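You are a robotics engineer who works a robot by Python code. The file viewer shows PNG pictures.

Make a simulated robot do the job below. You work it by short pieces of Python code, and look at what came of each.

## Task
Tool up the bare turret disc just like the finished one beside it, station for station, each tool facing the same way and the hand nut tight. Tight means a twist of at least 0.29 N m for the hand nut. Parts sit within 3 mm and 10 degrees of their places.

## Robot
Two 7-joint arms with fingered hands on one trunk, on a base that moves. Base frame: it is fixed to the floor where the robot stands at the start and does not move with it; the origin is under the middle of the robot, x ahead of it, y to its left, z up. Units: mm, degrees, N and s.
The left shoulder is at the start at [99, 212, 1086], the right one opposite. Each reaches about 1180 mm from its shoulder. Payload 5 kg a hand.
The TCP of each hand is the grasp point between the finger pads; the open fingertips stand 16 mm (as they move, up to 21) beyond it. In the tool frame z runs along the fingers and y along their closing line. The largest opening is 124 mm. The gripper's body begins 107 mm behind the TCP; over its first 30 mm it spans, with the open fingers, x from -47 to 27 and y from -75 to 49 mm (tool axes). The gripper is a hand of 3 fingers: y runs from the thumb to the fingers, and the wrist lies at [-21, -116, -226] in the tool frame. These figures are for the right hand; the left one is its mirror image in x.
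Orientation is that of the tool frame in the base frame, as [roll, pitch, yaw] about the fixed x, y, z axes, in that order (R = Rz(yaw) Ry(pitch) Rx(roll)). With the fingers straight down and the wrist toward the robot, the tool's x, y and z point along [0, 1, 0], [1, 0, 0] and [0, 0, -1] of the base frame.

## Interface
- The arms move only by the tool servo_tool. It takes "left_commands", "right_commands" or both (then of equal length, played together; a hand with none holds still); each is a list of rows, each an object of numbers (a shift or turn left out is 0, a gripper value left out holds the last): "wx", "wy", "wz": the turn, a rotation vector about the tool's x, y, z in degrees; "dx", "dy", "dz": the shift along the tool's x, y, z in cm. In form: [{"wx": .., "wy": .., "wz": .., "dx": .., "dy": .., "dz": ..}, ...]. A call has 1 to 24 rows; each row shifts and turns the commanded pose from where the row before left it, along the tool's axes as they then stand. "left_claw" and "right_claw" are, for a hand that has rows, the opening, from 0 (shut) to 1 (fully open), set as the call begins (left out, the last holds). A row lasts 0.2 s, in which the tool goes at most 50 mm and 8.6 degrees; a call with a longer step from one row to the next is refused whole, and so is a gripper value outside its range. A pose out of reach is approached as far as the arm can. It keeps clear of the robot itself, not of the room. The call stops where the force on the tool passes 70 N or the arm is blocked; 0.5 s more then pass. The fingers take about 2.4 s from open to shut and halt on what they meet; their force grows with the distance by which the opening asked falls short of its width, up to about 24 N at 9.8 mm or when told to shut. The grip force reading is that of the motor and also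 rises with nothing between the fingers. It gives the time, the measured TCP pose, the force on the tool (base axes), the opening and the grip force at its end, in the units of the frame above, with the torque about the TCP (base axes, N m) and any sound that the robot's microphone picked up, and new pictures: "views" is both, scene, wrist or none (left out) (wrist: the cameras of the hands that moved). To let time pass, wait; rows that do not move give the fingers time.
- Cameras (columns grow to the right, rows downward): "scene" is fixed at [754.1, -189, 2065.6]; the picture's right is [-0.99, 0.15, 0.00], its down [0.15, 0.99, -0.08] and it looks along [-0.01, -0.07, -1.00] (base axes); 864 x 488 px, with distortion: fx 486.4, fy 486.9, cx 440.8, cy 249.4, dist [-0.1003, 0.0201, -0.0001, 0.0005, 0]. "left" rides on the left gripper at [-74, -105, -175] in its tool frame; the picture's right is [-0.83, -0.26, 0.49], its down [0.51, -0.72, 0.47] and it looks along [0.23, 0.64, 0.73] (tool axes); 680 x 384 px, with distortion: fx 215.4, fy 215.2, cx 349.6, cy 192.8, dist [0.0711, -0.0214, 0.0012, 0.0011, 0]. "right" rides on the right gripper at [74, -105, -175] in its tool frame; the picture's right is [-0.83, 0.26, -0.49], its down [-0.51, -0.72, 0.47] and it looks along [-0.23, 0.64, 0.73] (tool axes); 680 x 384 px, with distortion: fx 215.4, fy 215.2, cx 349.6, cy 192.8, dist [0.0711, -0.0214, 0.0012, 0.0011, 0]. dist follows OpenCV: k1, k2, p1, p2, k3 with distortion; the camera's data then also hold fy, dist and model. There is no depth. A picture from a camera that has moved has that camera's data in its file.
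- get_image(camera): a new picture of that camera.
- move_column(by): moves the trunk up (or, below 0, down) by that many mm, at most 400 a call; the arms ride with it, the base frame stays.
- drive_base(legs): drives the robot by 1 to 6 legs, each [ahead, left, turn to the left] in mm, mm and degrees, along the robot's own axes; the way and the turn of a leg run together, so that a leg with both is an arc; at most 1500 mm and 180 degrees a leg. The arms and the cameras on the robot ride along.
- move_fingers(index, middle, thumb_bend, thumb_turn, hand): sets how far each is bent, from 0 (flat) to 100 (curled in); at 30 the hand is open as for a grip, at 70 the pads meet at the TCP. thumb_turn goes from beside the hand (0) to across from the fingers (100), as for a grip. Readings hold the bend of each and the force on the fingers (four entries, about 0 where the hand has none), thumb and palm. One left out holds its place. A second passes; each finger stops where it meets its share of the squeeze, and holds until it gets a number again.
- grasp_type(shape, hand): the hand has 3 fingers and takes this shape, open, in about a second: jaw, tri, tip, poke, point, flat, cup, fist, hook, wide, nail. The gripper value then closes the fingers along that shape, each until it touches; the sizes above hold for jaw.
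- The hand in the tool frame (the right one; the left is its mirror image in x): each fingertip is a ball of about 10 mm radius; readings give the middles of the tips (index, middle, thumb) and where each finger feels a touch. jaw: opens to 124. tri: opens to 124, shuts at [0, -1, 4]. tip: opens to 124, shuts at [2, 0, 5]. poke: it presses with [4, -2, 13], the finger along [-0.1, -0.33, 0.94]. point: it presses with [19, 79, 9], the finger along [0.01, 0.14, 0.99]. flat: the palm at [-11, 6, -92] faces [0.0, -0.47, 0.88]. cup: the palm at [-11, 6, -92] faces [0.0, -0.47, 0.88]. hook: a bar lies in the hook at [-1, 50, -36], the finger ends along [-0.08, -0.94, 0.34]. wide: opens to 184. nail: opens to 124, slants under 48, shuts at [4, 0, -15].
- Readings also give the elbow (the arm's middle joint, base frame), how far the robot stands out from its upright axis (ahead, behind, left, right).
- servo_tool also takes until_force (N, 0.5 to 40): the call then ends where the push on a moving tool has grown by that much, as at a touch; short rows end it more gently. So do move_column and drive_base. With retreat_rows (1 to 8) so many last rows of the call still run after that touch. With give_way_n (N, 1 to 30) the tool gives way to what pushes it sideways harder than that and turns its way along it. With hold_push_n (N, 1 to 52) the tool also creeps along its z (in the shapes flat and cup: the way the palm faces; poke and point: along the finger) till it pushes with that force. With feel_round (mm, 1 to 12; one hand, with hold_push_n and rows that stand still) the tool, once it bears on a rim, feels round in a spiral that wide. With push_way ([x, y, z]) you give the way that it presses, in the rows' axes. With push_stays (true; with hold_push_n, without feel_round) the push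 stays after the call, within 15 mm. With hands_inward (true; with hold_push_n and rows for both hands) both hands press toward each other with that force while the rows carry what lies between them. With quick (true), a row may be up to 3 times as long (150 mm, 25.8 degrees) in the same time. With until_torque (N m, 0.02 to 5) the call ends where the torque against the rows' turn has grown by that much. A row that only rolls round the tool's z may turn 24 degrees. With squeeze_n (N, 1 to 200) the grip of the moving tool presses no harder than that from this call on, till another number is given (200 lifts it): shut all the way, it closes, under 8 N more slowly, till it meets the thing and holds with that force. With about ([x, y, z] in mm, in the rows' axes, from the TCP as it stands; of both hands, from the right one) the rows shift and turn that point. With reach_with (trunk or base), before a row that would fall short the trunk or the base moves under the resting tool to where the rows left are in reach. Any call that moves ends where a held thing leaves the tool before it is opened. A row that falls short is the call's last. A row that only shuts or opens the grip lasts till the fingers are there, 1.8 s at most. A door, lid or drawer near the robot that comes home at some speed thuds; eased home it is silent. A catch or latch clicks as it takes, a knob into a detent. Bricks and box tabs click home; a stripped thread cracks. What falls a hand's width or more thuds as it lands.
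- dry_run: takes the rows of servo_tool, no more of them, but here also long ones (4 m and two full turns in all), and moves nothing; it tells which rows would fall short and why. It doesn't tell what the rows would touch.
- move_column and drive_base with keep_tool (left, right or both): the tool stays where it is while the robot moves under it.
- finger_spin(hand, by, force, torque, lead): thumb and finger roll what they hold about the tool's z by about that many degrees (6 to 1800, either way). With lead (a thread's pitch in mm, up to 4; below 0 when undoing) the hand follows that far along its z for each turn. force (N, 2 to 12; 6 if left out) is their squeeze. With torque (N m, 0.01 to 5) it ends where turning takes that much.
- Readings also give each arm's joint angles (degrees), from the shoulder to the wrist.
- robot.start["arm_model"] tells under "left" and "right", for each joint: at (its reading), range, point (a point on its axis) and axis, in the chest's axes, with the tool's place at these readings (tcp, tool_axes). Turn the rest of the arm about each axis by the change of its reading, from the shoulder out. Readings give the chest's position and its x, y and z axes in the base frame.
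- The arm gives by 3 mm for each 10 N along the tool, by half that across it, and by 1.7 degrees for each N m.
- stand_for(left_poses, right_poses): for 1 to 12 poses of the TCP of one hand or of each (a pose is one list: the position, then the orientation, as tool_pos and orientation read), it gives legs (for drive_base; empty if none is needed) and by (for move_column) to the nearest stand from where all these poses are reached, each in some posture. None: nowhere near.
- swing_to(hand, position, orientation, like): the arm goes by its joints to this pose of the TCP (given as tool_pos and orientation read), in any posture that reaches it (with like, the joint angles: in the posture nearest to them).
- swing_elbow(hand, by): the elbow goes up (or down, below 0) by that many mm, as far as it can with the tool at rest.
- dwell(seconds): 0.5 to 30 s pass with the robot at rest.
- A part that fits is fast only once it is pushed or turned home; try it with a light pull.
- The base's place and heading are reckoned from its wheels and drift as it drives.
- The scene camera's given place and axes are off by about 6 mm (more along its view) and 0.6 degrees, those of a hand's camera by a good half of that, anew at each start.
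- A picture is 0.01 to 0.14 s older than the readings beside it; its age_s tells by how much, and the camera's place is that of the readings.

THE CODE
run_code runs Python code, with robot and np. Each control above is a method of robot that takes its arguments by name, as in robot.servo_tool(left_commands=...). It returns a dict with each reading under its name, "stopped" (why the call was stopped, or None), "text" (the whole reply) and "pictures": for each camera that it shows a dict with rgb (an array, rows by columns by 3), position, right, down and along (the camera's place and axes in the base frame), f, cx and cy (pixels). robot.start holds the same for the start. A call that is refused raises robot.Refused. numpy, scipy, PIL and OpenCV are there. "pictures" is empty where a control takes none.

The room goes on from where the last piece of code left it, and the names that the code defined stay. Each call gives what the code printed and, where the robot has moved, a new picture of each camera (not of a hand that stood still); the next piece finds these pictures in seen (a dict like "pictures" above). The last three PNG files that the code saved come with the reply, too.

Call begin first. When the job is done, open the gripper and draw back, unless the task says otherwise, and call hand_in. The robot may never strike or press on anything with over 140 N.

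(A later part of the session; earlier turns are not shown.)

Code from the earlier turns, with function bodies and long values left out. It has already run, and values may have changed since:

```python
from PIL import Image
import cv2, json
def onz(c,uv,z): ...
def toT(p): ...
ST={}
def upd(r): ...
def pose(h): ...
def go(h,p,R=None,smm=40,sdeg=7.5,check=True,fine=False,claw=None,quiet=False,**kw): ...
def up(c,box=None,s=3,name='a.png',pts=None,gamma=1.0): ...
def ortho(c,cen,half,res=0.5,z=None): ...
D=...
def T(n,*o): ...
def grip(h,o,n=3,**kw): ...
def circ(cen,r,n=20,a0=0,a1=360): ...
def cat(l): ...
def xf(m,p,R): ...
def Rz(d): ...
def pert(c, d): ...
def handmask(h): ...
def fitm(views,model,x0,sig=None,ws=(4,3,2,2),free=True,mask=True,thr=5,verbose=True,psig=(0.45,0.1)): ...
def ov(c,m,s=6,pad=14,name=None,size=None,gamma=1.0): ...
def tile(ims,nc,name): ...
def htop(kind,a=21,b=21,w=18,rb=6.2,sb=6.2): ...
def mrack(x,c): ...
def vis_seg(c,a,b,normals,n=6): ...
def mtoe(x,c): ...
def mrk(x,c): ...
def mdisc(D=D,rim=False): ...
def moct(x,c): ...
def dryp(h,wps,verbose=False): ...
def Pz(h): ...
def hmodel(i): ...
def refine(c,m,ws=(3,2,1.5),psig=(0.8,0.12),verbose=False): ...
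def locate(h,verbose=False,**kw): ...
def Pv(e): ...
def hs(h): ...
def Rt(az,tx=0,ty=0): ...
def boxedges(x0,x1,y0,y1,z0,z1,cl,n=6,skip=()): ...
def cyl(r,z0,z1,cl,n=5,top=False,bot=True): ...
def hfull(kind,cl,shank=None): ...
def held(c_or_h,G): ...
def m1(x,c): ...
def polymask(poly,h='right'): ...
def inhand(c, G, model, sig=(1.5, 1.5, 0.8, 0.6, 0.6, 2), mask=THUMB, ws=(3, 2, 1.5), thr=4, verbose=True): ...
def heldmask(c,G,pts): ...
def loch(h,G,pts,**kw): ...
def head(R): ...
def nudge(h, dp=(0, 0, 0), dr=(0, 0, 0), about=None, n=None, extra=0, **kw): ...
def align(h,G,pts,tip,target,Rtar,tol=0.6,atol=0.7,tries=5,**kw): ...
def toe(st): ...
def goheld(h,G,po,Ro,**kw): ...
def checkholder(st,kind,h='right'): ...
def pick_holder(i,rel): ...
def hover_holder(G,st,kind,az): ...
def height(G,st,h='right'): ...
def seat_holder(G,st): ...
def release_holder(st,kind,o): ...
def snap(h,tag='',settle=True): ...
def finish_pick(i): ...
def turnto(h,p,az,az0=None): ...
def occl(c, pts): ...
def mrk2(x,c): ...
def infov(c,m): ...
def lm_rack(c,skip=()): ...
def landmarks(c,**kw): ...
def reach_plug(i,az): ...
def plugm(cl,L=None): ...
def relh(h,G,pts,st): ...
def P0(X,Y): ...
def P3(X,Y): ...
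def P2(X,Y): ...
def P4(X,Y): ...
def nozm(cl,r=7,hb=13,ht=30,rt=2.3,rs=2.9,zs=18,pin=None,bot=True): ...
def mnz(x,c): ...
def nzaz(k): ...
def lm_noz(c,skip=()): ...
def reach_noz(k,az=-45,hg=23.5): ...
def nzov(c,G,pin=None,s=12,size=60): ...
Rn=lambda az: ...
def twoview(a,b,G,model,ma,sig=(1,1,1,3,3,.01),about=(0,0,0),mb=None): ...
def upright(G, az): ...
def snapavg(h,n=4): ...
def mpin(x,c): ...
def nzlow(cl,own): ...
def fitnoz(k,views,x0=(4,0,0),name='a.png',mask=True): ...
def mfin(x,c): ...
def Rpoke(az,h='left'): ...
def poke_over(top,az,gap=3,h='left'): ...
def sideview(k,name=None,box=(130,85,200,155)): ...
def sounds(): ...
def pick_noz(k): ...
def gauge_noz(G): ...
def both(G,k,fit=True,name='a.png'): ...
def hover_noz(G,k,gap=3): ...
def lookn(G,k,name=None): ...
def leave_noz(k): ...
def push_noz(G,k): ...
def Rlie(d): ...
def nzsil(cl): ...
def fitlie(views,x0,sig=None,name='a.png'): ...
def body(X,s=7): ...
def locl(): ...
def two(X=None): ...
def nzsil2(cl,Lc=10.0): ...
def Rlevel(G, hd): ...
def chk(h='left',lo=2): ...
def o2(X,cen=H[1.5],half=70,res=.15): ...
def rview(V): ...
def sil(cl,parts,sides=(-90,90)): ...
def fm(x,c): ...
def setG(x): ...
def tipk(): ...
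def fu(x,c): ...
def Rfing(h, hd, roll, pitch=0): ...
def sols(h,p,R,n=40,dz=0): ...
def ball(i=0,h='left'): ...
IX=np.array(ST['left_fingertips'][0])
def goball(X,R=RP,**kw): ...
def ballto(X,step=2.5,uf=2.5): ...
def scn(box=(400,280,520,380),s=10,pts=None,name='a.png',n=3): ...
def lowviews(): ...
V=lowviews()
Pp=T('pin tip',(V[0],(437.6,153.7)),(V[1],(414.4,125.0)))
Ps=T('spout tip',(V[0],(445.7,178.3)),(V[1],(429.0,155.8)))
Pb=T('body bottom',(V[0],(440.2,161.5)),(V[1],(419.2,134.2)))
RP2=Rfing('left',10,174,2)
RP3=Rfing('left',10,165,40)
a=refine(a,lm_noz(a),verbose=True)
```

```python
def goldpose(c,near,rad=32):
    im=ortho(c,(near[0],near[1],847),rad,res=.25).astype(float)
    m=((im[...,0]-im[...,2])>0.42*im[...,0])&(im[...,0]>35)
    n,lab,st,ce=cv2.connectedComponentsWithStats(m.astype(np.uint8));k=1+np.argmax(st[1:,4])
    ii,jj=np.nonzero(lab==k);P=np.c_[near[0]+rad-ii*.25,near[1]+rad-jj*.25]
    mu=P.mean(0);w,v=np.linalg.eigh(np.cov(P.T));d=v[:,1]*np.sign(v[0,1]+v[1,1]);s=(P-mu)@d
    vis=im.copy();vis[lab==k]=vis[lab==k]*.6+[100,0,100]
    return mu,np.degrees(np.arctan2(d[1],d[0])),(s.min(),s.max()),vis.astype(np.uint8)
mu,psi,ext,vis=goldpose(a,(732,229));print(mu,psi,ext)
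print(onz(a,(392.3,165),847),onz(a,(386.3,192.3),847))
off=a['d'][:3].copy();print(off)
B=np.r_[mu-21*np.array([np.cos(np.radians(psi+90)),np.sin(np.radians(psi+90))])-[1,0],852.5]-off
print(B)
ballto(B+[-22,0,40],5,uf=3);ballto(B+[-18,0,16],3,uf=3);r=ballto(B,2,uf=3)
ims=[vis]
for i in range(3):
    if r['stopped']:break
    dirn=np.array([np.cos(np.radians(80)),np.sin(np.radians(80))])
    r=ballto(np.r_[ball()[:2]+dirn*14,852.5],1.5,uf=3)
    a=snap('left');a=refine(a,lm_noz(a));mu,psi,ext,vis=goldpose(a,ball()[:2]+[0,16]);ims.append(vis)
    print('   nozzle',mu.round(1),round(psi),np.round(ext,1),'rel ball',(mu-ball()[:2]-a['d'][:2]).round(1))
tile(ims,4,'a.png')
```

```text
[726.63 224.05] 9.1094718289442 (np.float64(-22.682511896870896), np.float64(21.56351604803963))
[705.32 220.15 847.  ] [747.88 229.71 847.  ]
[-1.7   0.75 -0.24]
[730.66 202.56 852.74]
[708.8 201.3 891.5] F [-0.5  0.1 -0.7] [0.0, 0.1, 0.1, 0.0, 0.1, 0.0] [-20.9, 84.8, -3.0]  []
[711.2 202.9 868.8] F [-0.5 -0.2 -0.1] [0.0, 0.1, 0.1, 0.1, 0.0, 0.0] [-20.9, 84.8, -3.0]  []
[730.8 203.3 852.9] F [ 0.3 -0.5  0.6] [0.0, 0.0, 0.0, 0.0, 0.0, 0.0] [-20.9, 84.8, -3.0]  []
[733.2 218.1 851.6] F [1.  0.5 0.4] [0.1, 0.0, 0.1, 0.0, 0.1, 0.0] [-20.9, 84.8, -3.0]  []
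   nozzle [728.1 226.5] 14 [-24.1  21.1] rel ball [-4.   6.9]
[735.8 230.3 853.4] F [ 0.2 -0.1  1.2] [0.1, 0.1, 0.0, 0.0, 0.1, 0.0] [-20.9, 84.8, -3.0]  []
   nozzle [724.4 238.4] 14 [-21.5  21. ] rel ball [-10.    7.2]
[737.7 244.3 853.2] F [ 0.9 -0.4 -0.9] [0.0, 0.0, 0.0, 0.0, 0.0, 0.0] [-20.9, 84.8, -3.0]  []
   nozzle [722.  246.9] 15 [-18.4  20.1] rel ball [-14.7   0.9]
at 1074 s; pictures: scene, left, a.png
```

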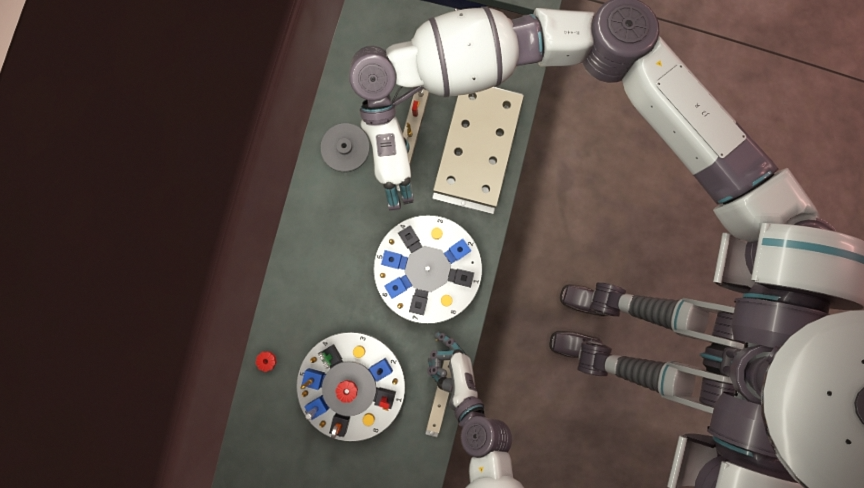

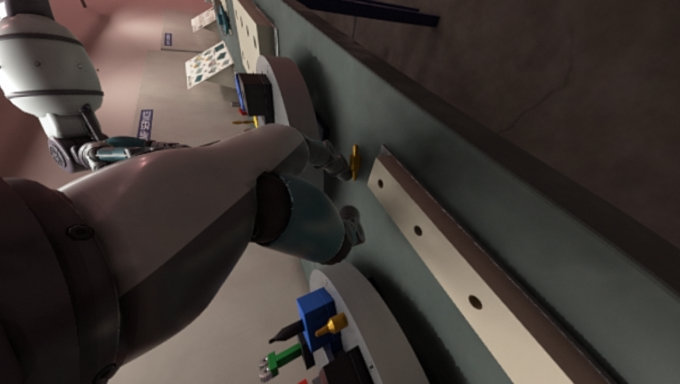

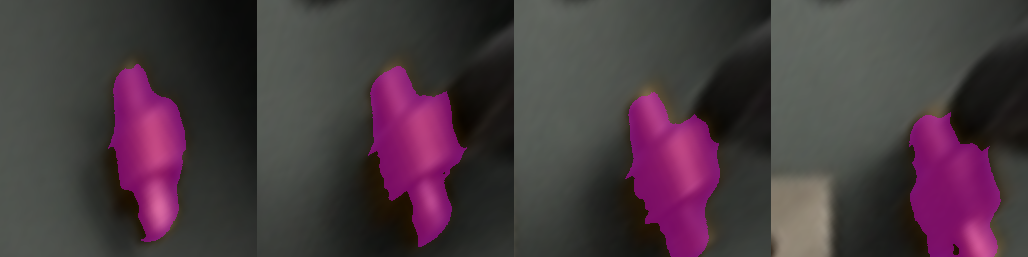

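```python
ballto(ball()+[2,-4,1],2,uf=3);ballto((725,240,885),4,uf=3)
a1=snapavg('left',2);a1=refine(a1,lm_noz(a1),verbose=True)
ballto((715,246,930),6,uf=3)
a2=snapavg('left',2);a2=refine(a2,lm_noz(a2),verbose=True)
mu,psi,ext,vis=goldpose(a2,(722,248));print(mu,psi,ext)
def nzsil3(cl):
    m=nzsil2(cl,10.3);an=np.degrees(np.arctan2(cl[1],cl[0]))
    return cat([m,circ((0,0,30.1),2.0,3,an-30+(180 if cl[2]>0 else 0),an+60+(180 if cl[2]>0 else 0))])
def fitlie2(views,x0,name='a.png'):
    for it in range(2):
        R0=Rlie(x0[2]);ms={c['id']:nzsil3(R0.T@(c['position']-np.r_[x0[:2],847])) for c in views}
        f=lambda x,c:xf(ms[c['id']],np.r_[x[:2],847.0],Rlie(x[2]))
        x0,_=fitm(views,f,x0,free=False,mask=True,ws=(3,2,1.5),verbose=it)
    tile([ov(c,f(x0,c),12,size=50,gamma=.7) for c in views],len(views),name);return x0
e_=np.array([np.cos(np.radians(psi+4)),np.sin(np.radians(psi+4))])
XL=fitlie2([a1,a2],np.r_[mu-8*e_,psi+184])
```

```text
[740.4 239.8 854. ] F [ 0.6  0.7 -0.5] [0.1, 0.0, 0.1, 0.0, 0.0, 0.1] [-20.9, 84.8, -3.0]  []
[724.  240.9 884.7] F [-0.   0.5  0.2] [0.0, 0.0, 0.0, 0.0, 0.1, 0.0] [-20.9, 84.8, -3.0]  []
refine d [-0.81  1.15  0.06 -0.01 -0.01 -0.04] sd [0.29 0.23 0.27 0.06 0.11 0.06] (171, 0.27)
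[714.4 246.7 931.4] F [ 0.1 -0.4  0.8] [0.1, 0.0, 0.1, 0.1, 0.0, 0.1] [-20.9, 84.8, -3.0]  []
refine d [-0.65  0.7  -0.25  0.11 -0.05 -0.16] sd [0.21 0.16 0.17 0.05 0.11 0.05] (215, 0.2)
[719.6  246.58] 16.939867592164546 (np.float64(-20.87073559832441), np.float64(21.243370601227102))
fit [710.07 247.93 190.85] sd [0.38 0.24 0.98] n 59 med|r| 0.4
at 1080 s; pictures: scene, left, a.png
```

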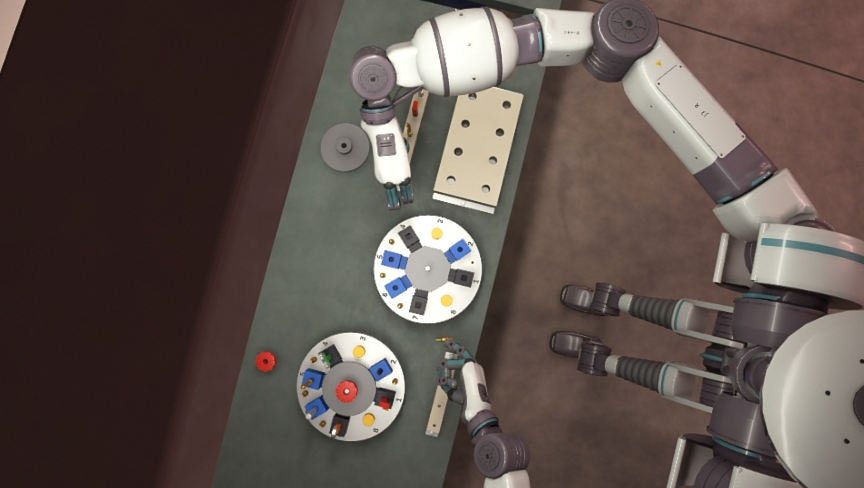

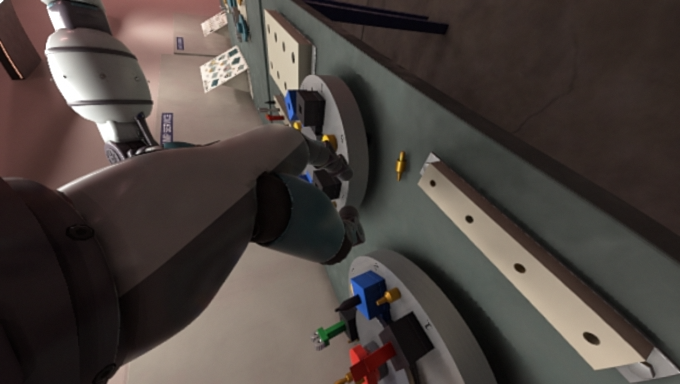

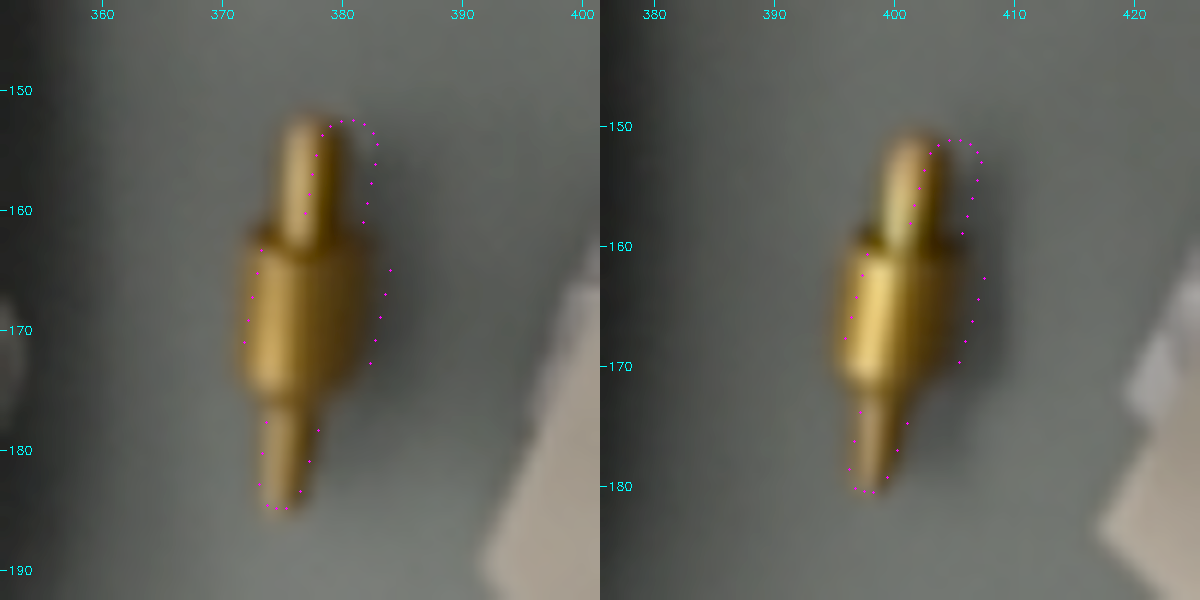

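```python
P1=(onz(a1,(377.5,152),847)+onz(a2,(401.7,150.5),847))/2;P2=(onz(a1,(375,185),847)+onz(a2,(397.7,180.5),847))/2
print(P1,P2,np.linalg.norm(P2-P1));e_=(P2-P1)/np.linalg.norm(P2-P1);psi=np.degrees(np.arctan2(e_[1],e_[0]));print(psi)
XL=fitlie2([a1,a2],np.r_[(P1+13.3*e_)[:2],psi+180])
off=(a1['d'][:3]+a2['d'][:3])/2
Cn=np.r_[XL[:2],847]+Rlie(XL[2])@[0,0,7];print(Cn)
```

```text
[700.39 239.23 847.  ] [740.4 254.5 847. ] 42.82662477763477
20.88562528428695
fit [710.07 247.93 190.82] sd [0.38 0.24 0.99] n 59 med|r| 0.4
[716.95 249.25 847.  ]
at 1080 s; pictures: a.png
```

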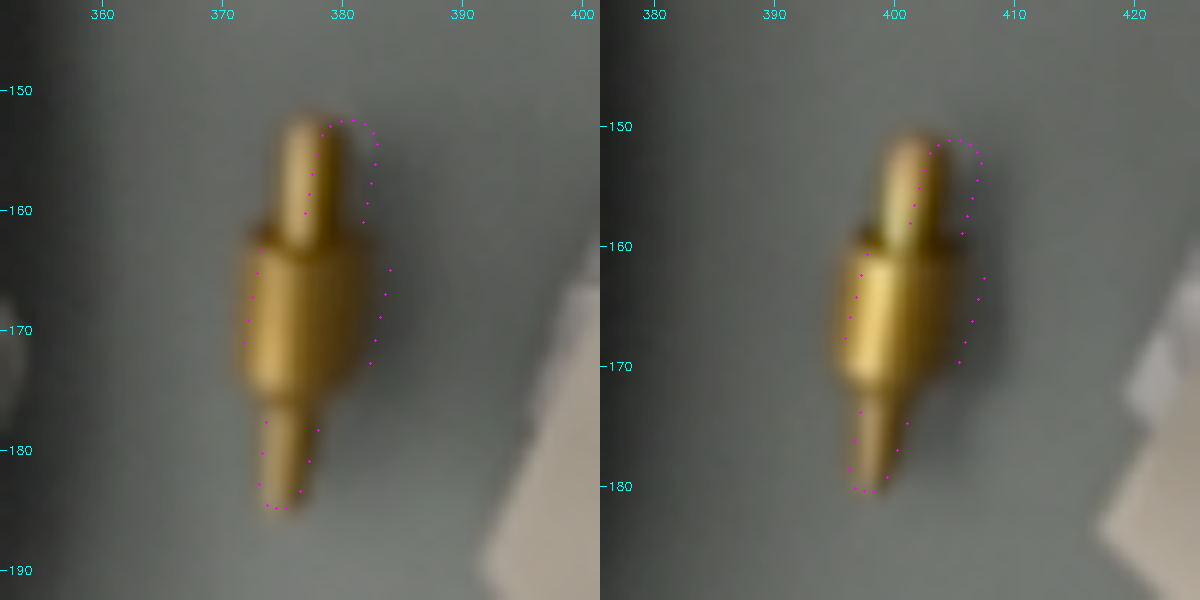

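```python
Cn=P1+19*e_
ballto(np.r_[Cn[:2]-off[:2],880],5,uf=3)
ballto(np.r_[Cn[:2]-off[:2],867],3,uf=3)
for i in range(3):
    a=snap('left');a=refine(a,lm_noz(a));bt=a['pose'][0]+a['pose'][1]@np.array(ST['left_fingertips'][0]);er=Cn[:2]-bt[:2];print('ball true',bt.round(1),er.round(1))
    if np.linalg.norm(er)<1.1:break
    nudge('left',np.r_[er*.7,0],extra=1)
r=nudge('left',(0,0,-6),n=8,until_force=1.3);print(ball().round(1),ST['left_touch'][0],ST['left_finger forces'],r['stopped'])
a=snap('left');ims=[ov(a,np.array([Cn]),10,size=70,gamma=.6)]
if r['stopped']:
    p,R=pose('left');dwn=R.T@[0,0,-1.]
    r=nudge('left',e_*15,n=8,hold_push_n=2,push_way=[float(x) for x in dwn]);print(ball().round(1),toT(ST['left_wrist_force']).round(1),ST['left_touch'][0],ST['left_finger forces'],r['stopped'])
    a=snap('left');ims.append(ov(a,np.array([Cn+15*e_]),10,size=70,gamma=.6))
tile(ims,2,'a.png')
```

```text
[718.4 244.4 878.9] F [-0.3  0.3 -0.2] [0.1, 0.0, 0.1, 0.0, 0.0, 0.1] [-20.9, 84.8, -3.0]  []
[720.5 246.3 866.6] F [-0.3  0.6 -0.1] [0.0, 0.0, 0.0, 0.0, 0.0, 0.1] [-20.9, 84.8, -3.0]  []
ball true [719.2 246.2 868.7] [-1.  -0.2]
[718.1 247.  861.1] [-25.2, 77.6, 4.9] [0.5, 0.1, 0.1, 0.0, 0.0, 0.0] None
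at 1086 s; pictures: scene, left, a.png
```

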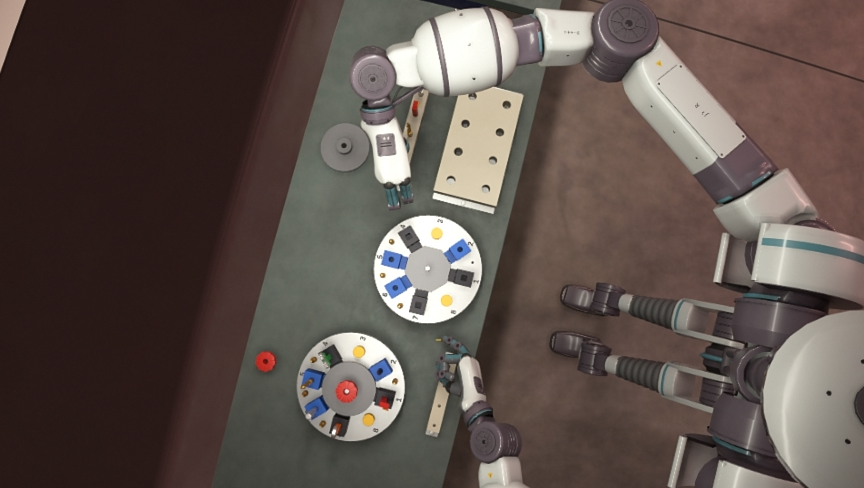

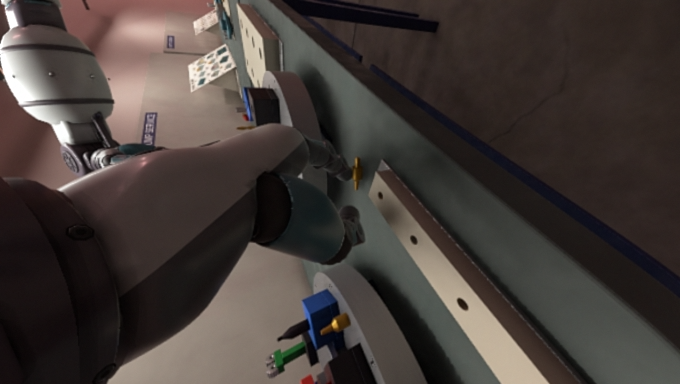

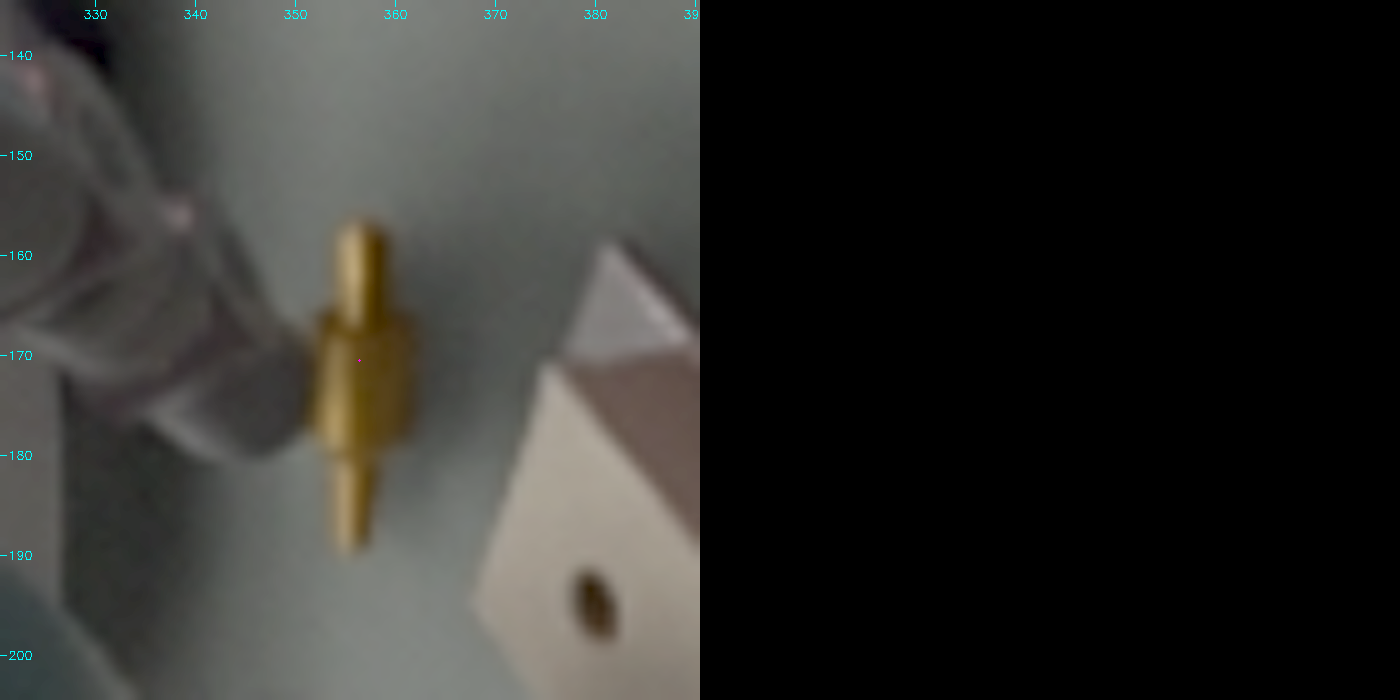

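```python
p,R=pose('left');dwn=[float(x) for x in R.T@[0,0,-1.]]
print('touch offset',(R@(np.array(ST['left_touch'][0])-ST['left_fingertips'][0])).round(1))
def drag(d,n=8):
    r=nudge('left',d,n=n,hold_push_n=2,push_way=dwn)
    R=pose('left')[1];print(ball().round(1),toT(ST['left_wrist_force']).round(1),(R@(np.array(ST['left_touch'][0])-ST['left_fingertips'][0])).round(1),ST['left_finger forces'],r['stopped'])
    a=snap('left');return up(a,(320,135,390,205),8,None,None,.6)
ims=[drag([0,0,0],4),drag(e_*15)]
tile(ims,2,'a.png')
```

```text
touch offset [-0.4  0.1 -7.5]
[718.  246.8 859.5] [ 0.3 -0.3  1.5] [-0.8  0.8 -7.9] [1.7, 0.1, 0.0, 0.1, 0.0, 0.0] None
[730.8 249.7 860.2] [-0.1 -0.3  1.7] [-0.4  2.  -6.6] [2.0, 0.1, 0.0, 0.1, 0.1, 0.1] None
at 1091 s; pictures: scene, left, a.png
```

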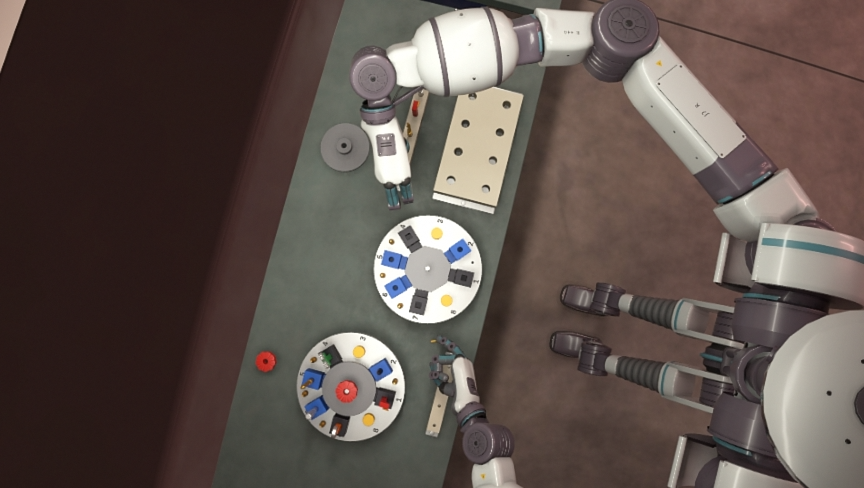

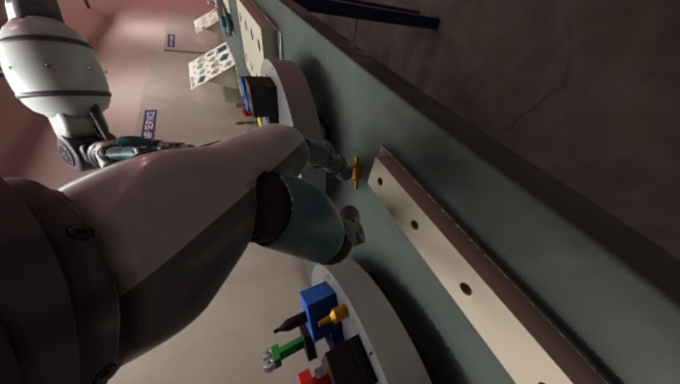

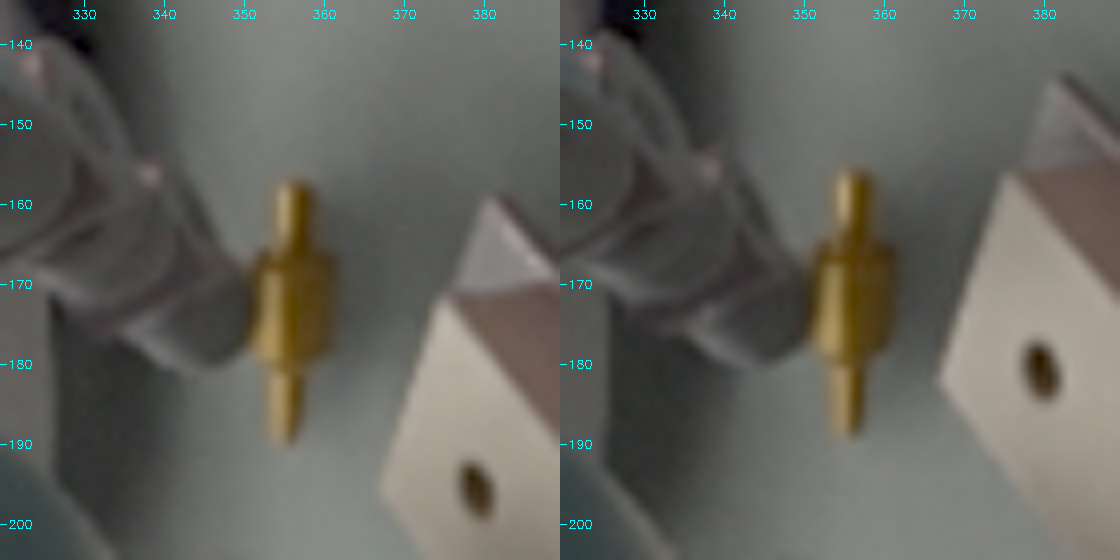

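```python
e2=np.array([np.cos(np.radians(25)),np.sin(np.radians(25)),0])
ims=[drag(e2*18),drag(e2*18)]
Bc=ball().copy()
ballto(Bc+[0,0,12],3,uf=6)
a=snapavg('left',2);a=refine(a,lm_noz(a),verbose=True);ims.append(ov(a,np.array([np.r_[Bc[:2],847]]),8,size=70,gamma=.6))
tile(ims,3,'a.png')
Image.fromarray((255*(ortho(a,np.r_[Bc[:2],847],35,res=.1)/255.)**.6).astype(np.uint8)).save('b.png')
```

```text
[748.3 258.5 858.1] [0.4 0.4 0.7] [-2.9  4.7 -6.7] [0.8, 0.1, 0.0, 0.0, 0.0, 0.0] None
[763.8 265.2 853.6] [-0.1 -0.  -0.6] [-2.8  4.2 -7.2] [0.0, 0.0, 0.0, 0.0, 0.1, 0.0] None
[764.1 266.  864.9] F [ 0.2 -0.3 -0.1] [0.0, 0.1, 0.0, 0.0, 0.0, 0.1] [-26.1, 75.3, 2.9]  []
refine d [-1.29  3.01  0.51 -0.1  -0.08 -0.17] sd [0.13 0.11 0.18 0.04 0.1  0.05] (213, 0.33)
at 1097 s; pictures: scene, left, a.png, b.png
```

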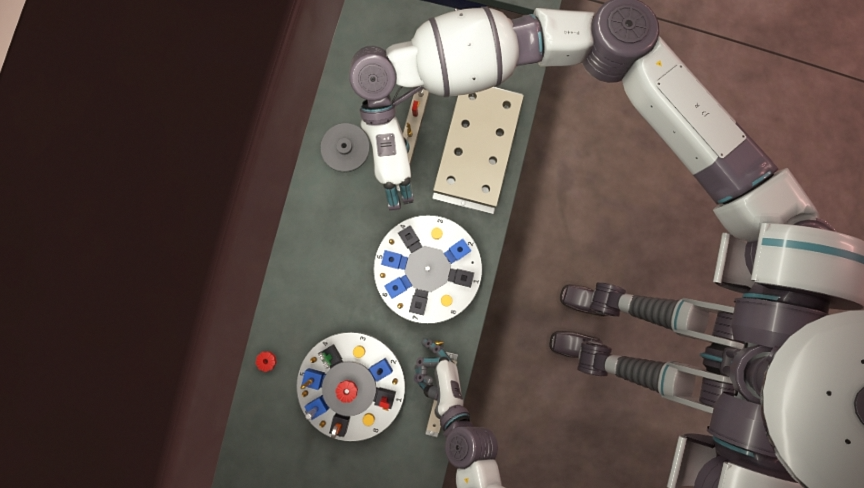

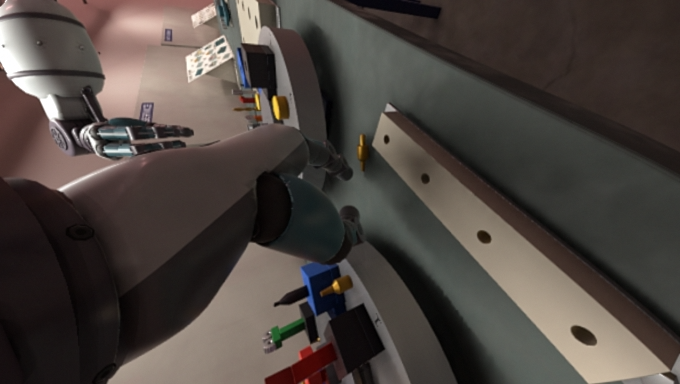

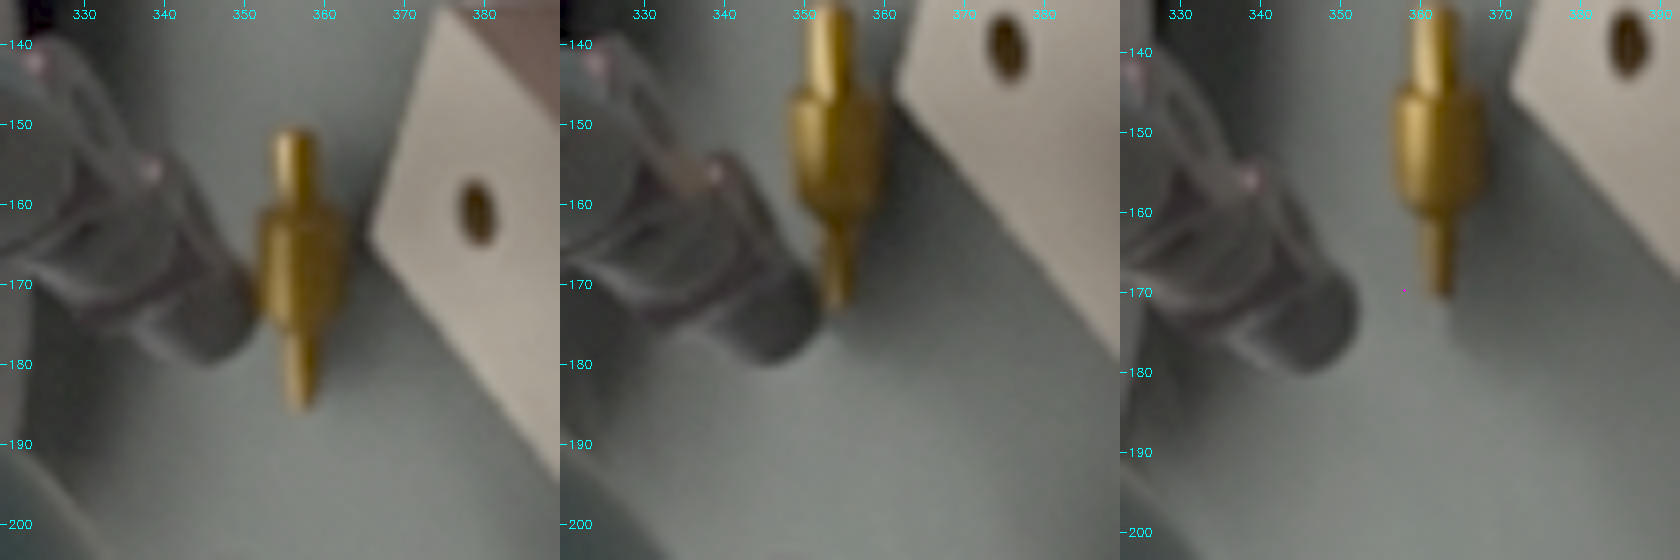

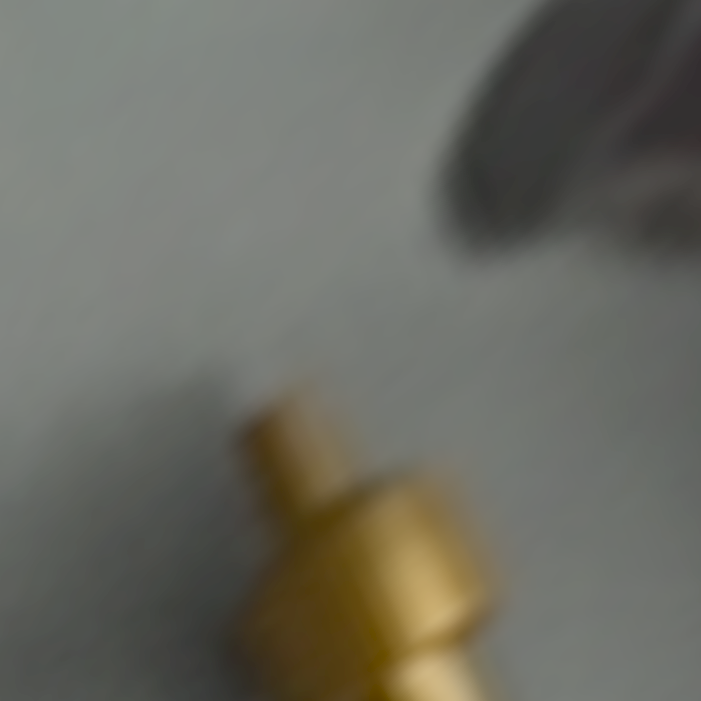

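```python
def liepose(c,pin,sp):
    P1=onz(c,pin,847);P2=onz(c,sp,847);e=(P2-P1)/np.linalg.norm(P2-P1)
    print('len',np.linalg.norm(P2-P1).round(1),'psi',np.degrees(np.arctan2(e[1],e[0])).round(1));return (P1+P2)/2-21.6*e,e
ballto((745,258,900),5,uf=4)
a=snapavg('left',2);a=refine(a,lm_noz(a),ws=(4,3,2,1.5),verbose=True)
mu,psi,ext,vis=goldpose(a,(738,263));print(mu,psi,ext)
ov(a,np.array([[738,263,847]]),14,size=56,gamma=.6,name='a.png');
```

```text
[746.  256.8 899.4] F [ 0.1 -0.4  0.5] [0.1, 0.1, 0.1, 0.0, 0.0, 0.1] [-26.1, 75.3, 2.9]  []
refine d [-0.23  1.79  0.36  0.02 -0.03 -0.14] sd [0.17 0.14 0.19 0.05 0.1  0.05] (213, 0.28)
[738.51 263.79] 23.089918887213607 (np.float64(-20.318907256091375), np.float64(21.69969829602912))
at 1100 s; pictures: scene, left, a.png
```

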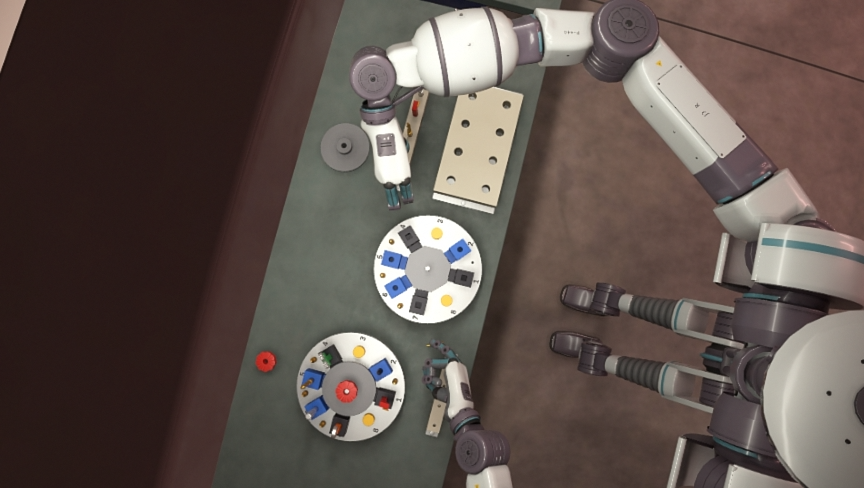

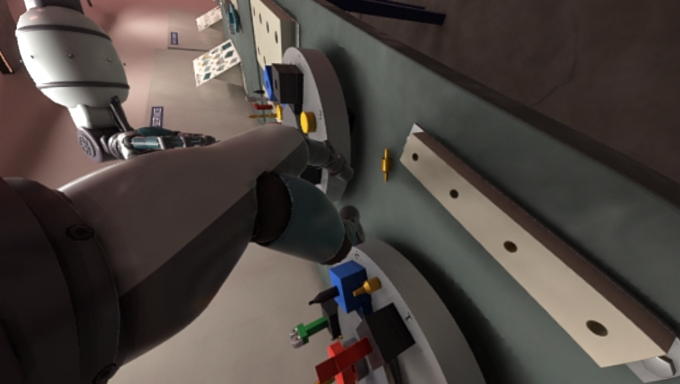

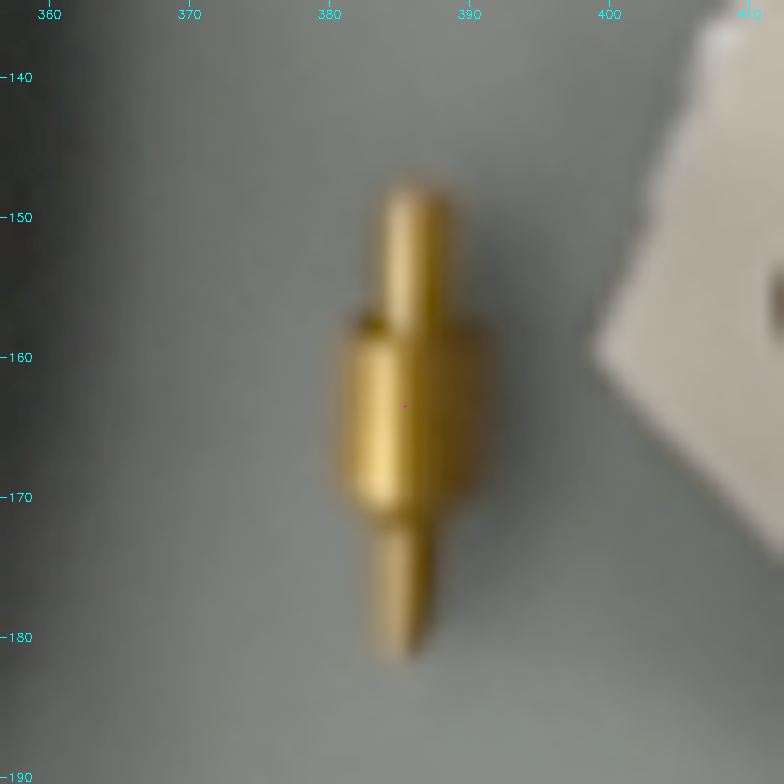

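```python
P1,e_=liepose(a,(386.6,147.8),(385.2,181.6));Cn=P1+17.5*e_;off=a['d'][:3].copy();print(Cn)
ballto(np.r_[Cn[:2]-off[:2],868],4,uf=3)
for i in range(3):
    a=snap('left');a=refine(a,lm_noz(a));bt=a['pose'][0]+a['pose'][1]@np.array(ST['left_fingertips'][0]);er=Cn[:2]-bt[:2];print('ball true',bt.round(1),er.round(1))
    if np.linalg.norm(er)<1.1:break
    nudge('left',np.r_[er*.7,0],extra=1)
r=nudge('left',(0,0,861-ball()[2]),n=7,until_force=1.3)
ims=[drag([0,0,0],4)]
nrm=np.cross([0,0,1.],e_)
for i in range(3):
    R=pose('left')[1];to=R@(np.array(ST['left_touch'][0])-ST['left_fingertips'][0]);lat=to@nrm
    if ST['left_finger forces'][0]<0.8:break
    ims.append(drag(e_*9+nrm*np.clip(lat*2,-3,3),5))
tile(ims,4,'a.png')
```

```text
len 43.1 psi 25.9
[735.76 262.88 847.  ]
[737.  260.7 867.2] F [ 0.6 -0.3 -0.1] [0.0, 0.0, 0.0, 0.0, 0.0, 0.0] [-26.1, 75.3, 2.9]  []
ball true [735.7 261.5 870.1] [0.  1.3]
ball true [735.4 263.2 870.1] [ 0.4 -0.3]
[734.9 262.6 859.7] [-0.3  0.9  1.8] [ 0.1  0.1 -7.8] [1.4, 0.0, 0.0, 0.0, 0.0, 0.0] None
[742.4 268.1 860.3] [-0.5  0.4  2.4] [ 0.1  1.2 -7. ] [2.0, 0.0, 0.0, 0.0, 0.0, 0.1] None
[751.4 270.9 860.4] [0.8 0.8 1.4] [ 0.2  0.2 -8. ] [1.4, 0.0, 0.1, 0.0, 0.0, 0.1] None
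[760.6 275.7 860.1] [-0.7 -0.5  2.8] [ 0.6 -0.1 -7.4] [2.4, 0.0, 0.1, 0.0, 0.0, 0.1] None
at 1112 s; pictures: scene, left
```

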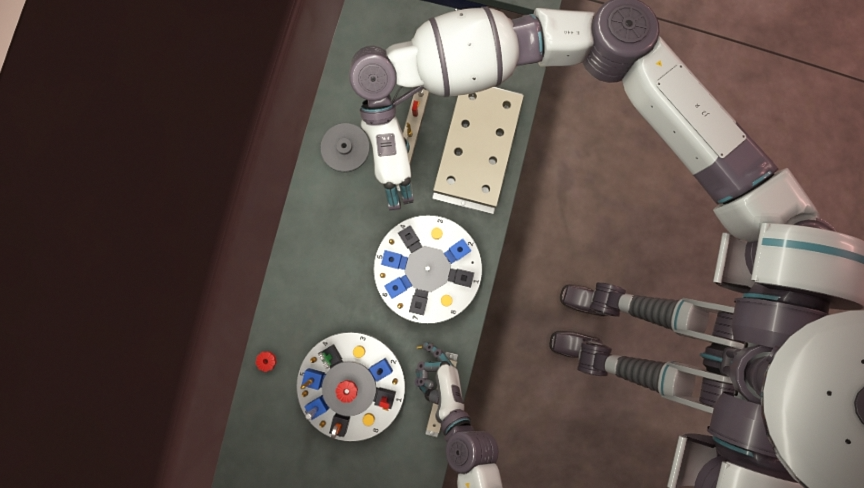

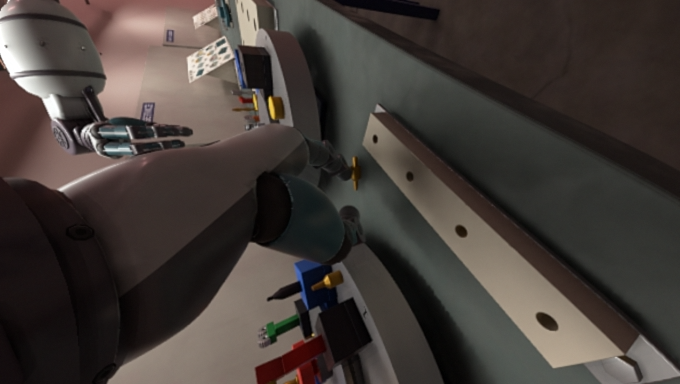

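```python
Bc=ball().copy()
ballto(Bc+[0,0,10],3,uf=6)
S=np.r_[(Bc+e_*1.5-nrm*22)[:2],868]
ballto(S,4,uf=3);ballto(np.r_[S[:2],852.5],2,uf=3)
ims=[]
for d in(12,24,35):
    r=ballto(np.r_[(S+nrm*d)[:2],852.5],1.5,uf=3)
    a=snap('left');ims.append(up(a,(320,135,390,205),7,None,None,.6))
    if r['stopped']:break
ballto(ball()-nrm*4+[0,0,2],2,uf=4);ballto(ball()+[-8,-5,45],5,uf=4)
a=snapavg('left',2);a=refine(a,lm_noz(a),ws=(4,3,2,1.5),verbose=True)
mu,psi,ext,vis=goldpose(a,(750,301));print(mu,psi,ext)
ims.append(ov(a,np.array([np.r_[mu,847]]),7,size=70,gamma=.6));tile(ims,4,'a.png')
```

```text
[759.9 274.9 869.8] F [ 0.1  0.5 -0.2] [0.0, 0.0, 0.0, 0.1, 0.0, 0.0] [-24.3, 78.6, 5.0]  []
[771.8 257.1 866.9] F [-1.3  0.7 -0.5] [0.1, 0.0, 0.0, 0.0, 0.0, 0.0] [-24.3, 78.6, 5.0]  []
[771.2 254.8 853.3] F [ 0.6 -0.4 -0.8] [0.0, 0.0, 0.0, 0.0, 0.0, 0.0] [-24.3, 78.6, 5.0]  []
[766.7 267.7 852.6] F [ 0.7 -1.3  0.5] [0.4, 0.1, 0.1, 0.0, 0.1, 0.0] [-25.1, 71.0, -0.3]  []
[761.3 277.1 851.8] F [ 0.3  0.1 -0.5] [0.0, 0.0, 0.0, 0.1, 0.0, 0.0] [-25.9, 71.7, 0.9]  []
[755.5 289.1 854.3] F [-0.4  0.6  0.7] [0.0, 0.1, 0.0, 0.0, 0.1, 0.0] [-25.9, 71.7, 0.9]  []
[756.6 285.2 855. ] F [-0.8 -0.3  0.8] [0.0, 0.1, 0.0, 0.0, 0.1, 0.0] [-25.9, 71.7, 0.9]  []
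[749.6 278.7 899.6] F [-0.3  0.2 -0.2] [0.0, 0.0, 0.1, 0.1, 0.0, 0.1] [-25.9, 71.7, 0.9]  []
refine d [-1.38  1.45 -0.16 -0.04 -0.05 -0.1 ] sd [0.18 0.1  0.21 0.04 0.1  0.05] (225, 0.27)
[745.24 309.67] 24.557678511986605 (np.float64(-20.833255619282085), np.float64(21.496484584374233))
at 1127 s; pictures: scene, left, a.png
```

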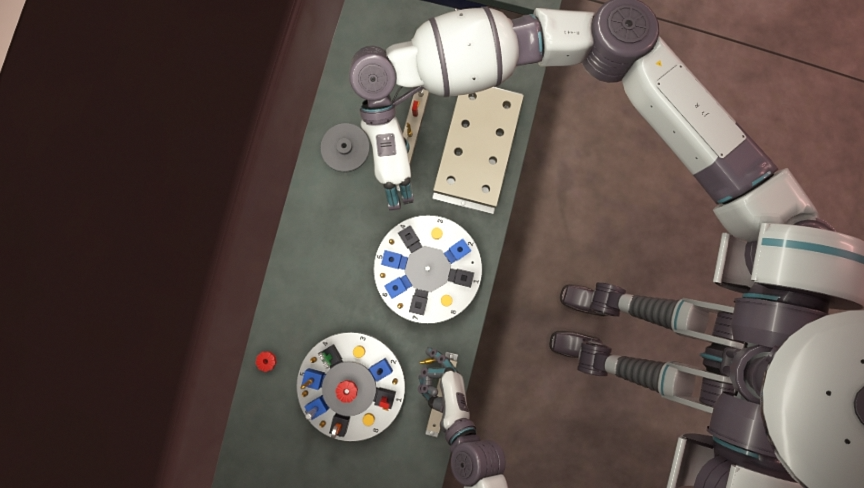

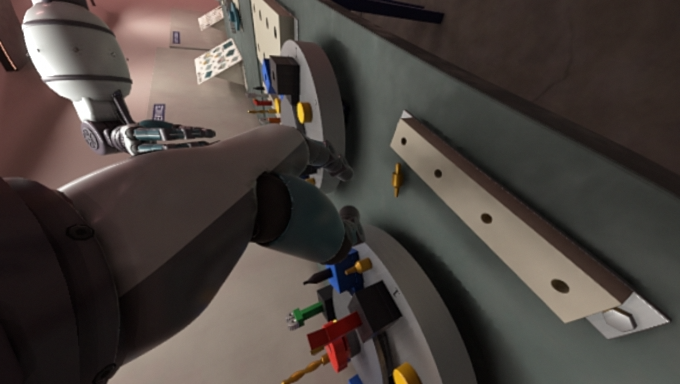

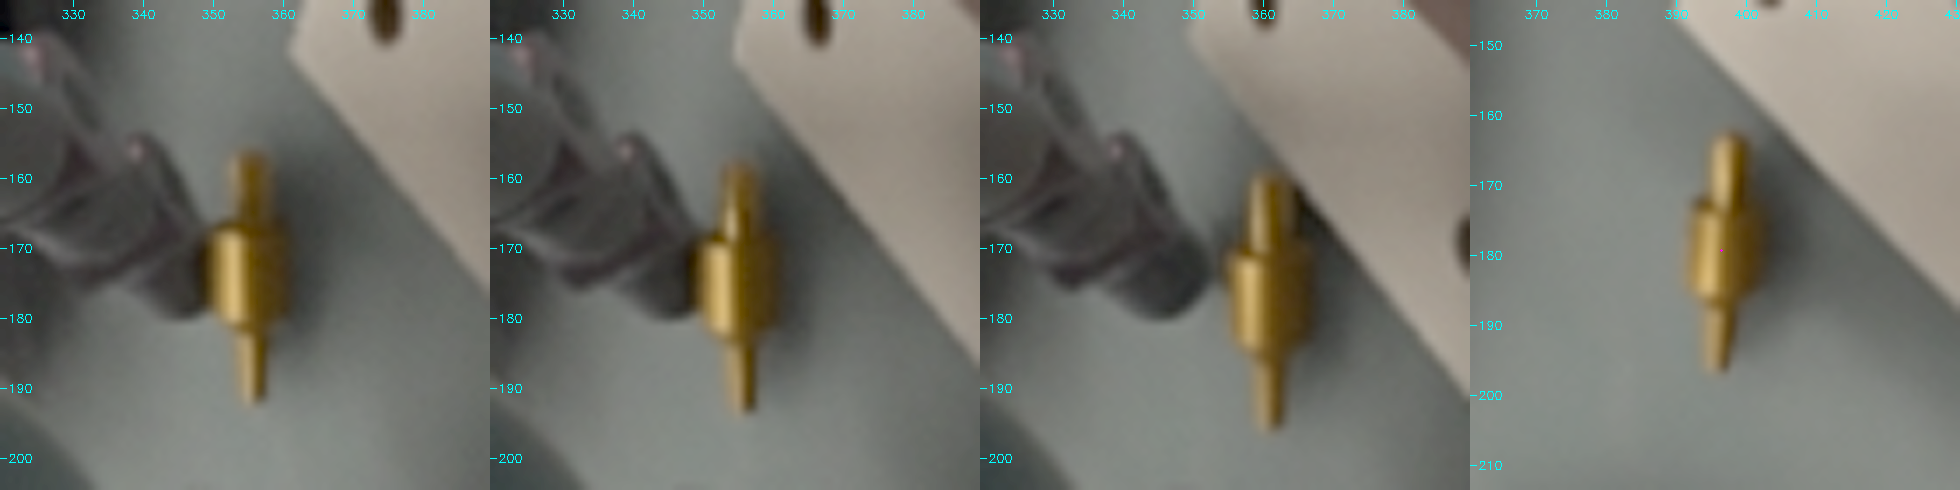

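```python
p,R=pose('left');go('left',p+[-25,-10,70],R,smm=15)
go('left',(735,300,990),-64,smm=15,sdeg=5)
upd(robot.grasp_type(shape='nail',hand='left'));grip('left',0.19,n=10);upd(robot.dwell(seconds=1));hs('left');print(ST['left_opening'])
go('left',(742,305,915),-64,smm=15)
a1=snapavg('left',3);a1=refine(a1,lm_noz(a1),verbose=True)
mu,psi,ext,vis=goldpose(a1,(745,310));print(mu,psi,ext)
tile([ov(a1,np.array([np.r_[mu,847]]),14,size=56,gamma=.6),ortho(a1,np.r_[mu,847],30,res=.08)],2,'a.png')
```

```text
left p=[737.3 342.7 998.6] az=-90.3 z=[ 0.76  0.12 -0.64] F=[ 1.1 -0.7 -0.4] M=[ 0.01 -0.01 -0.02] open=51.0 gf=0.1 elbow=[ 360.  784. 1316.] q=[131, 71, -126, 136, 42, -30, -22] t=1128.8 stop=None
left p=[735.6 299.2 989.6] az=-63.5 z=[-0.    0.01 -1.  ] F=[ 0.2 -0.5 -0.9] M=[0.02 0.01 0.01] open=50.9 gf=0.1 elbow=[ 439.  742. 1352.] q=[131, 60, -122, 120, 98, -36, -12] t=1131.6 stop=None
  fingers [0.0, 0.0, 0.1, 0.1, 0.1, 0.0] [[-5.1, 21.5, -15.0], [12.9, -4.3, -57.2], [-3.1, -22.9, -17.4]] [[-25.9, 71.7, 0.9], None, None] | []
24.2
left p=[741.9 307.6 913.5] az=-63.9 z=[-0.01  0.   -1.  ] F=[ 0.6  0.9 -0.6] M=[ 0.   -0.01  0.03] open=24.2 gf=0.1 elbow=[ 458.  735. 1322.] q=[124, 58, -124, 116, 95, -30, -15] t=1139.5 stop=None
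refine d [-0.55 -0.79  1.34  0.02 -0.2  -0.19] sd [0.13 0.18 0.32 0.07 0.06 0.03] (339, 0.23)
[743.75 309.56] 25.691509227981015 (np.float64(-19.481130906299132), np.float64(19.328889226508295))
at 1140 s; pictures: scene, left, a.png
```

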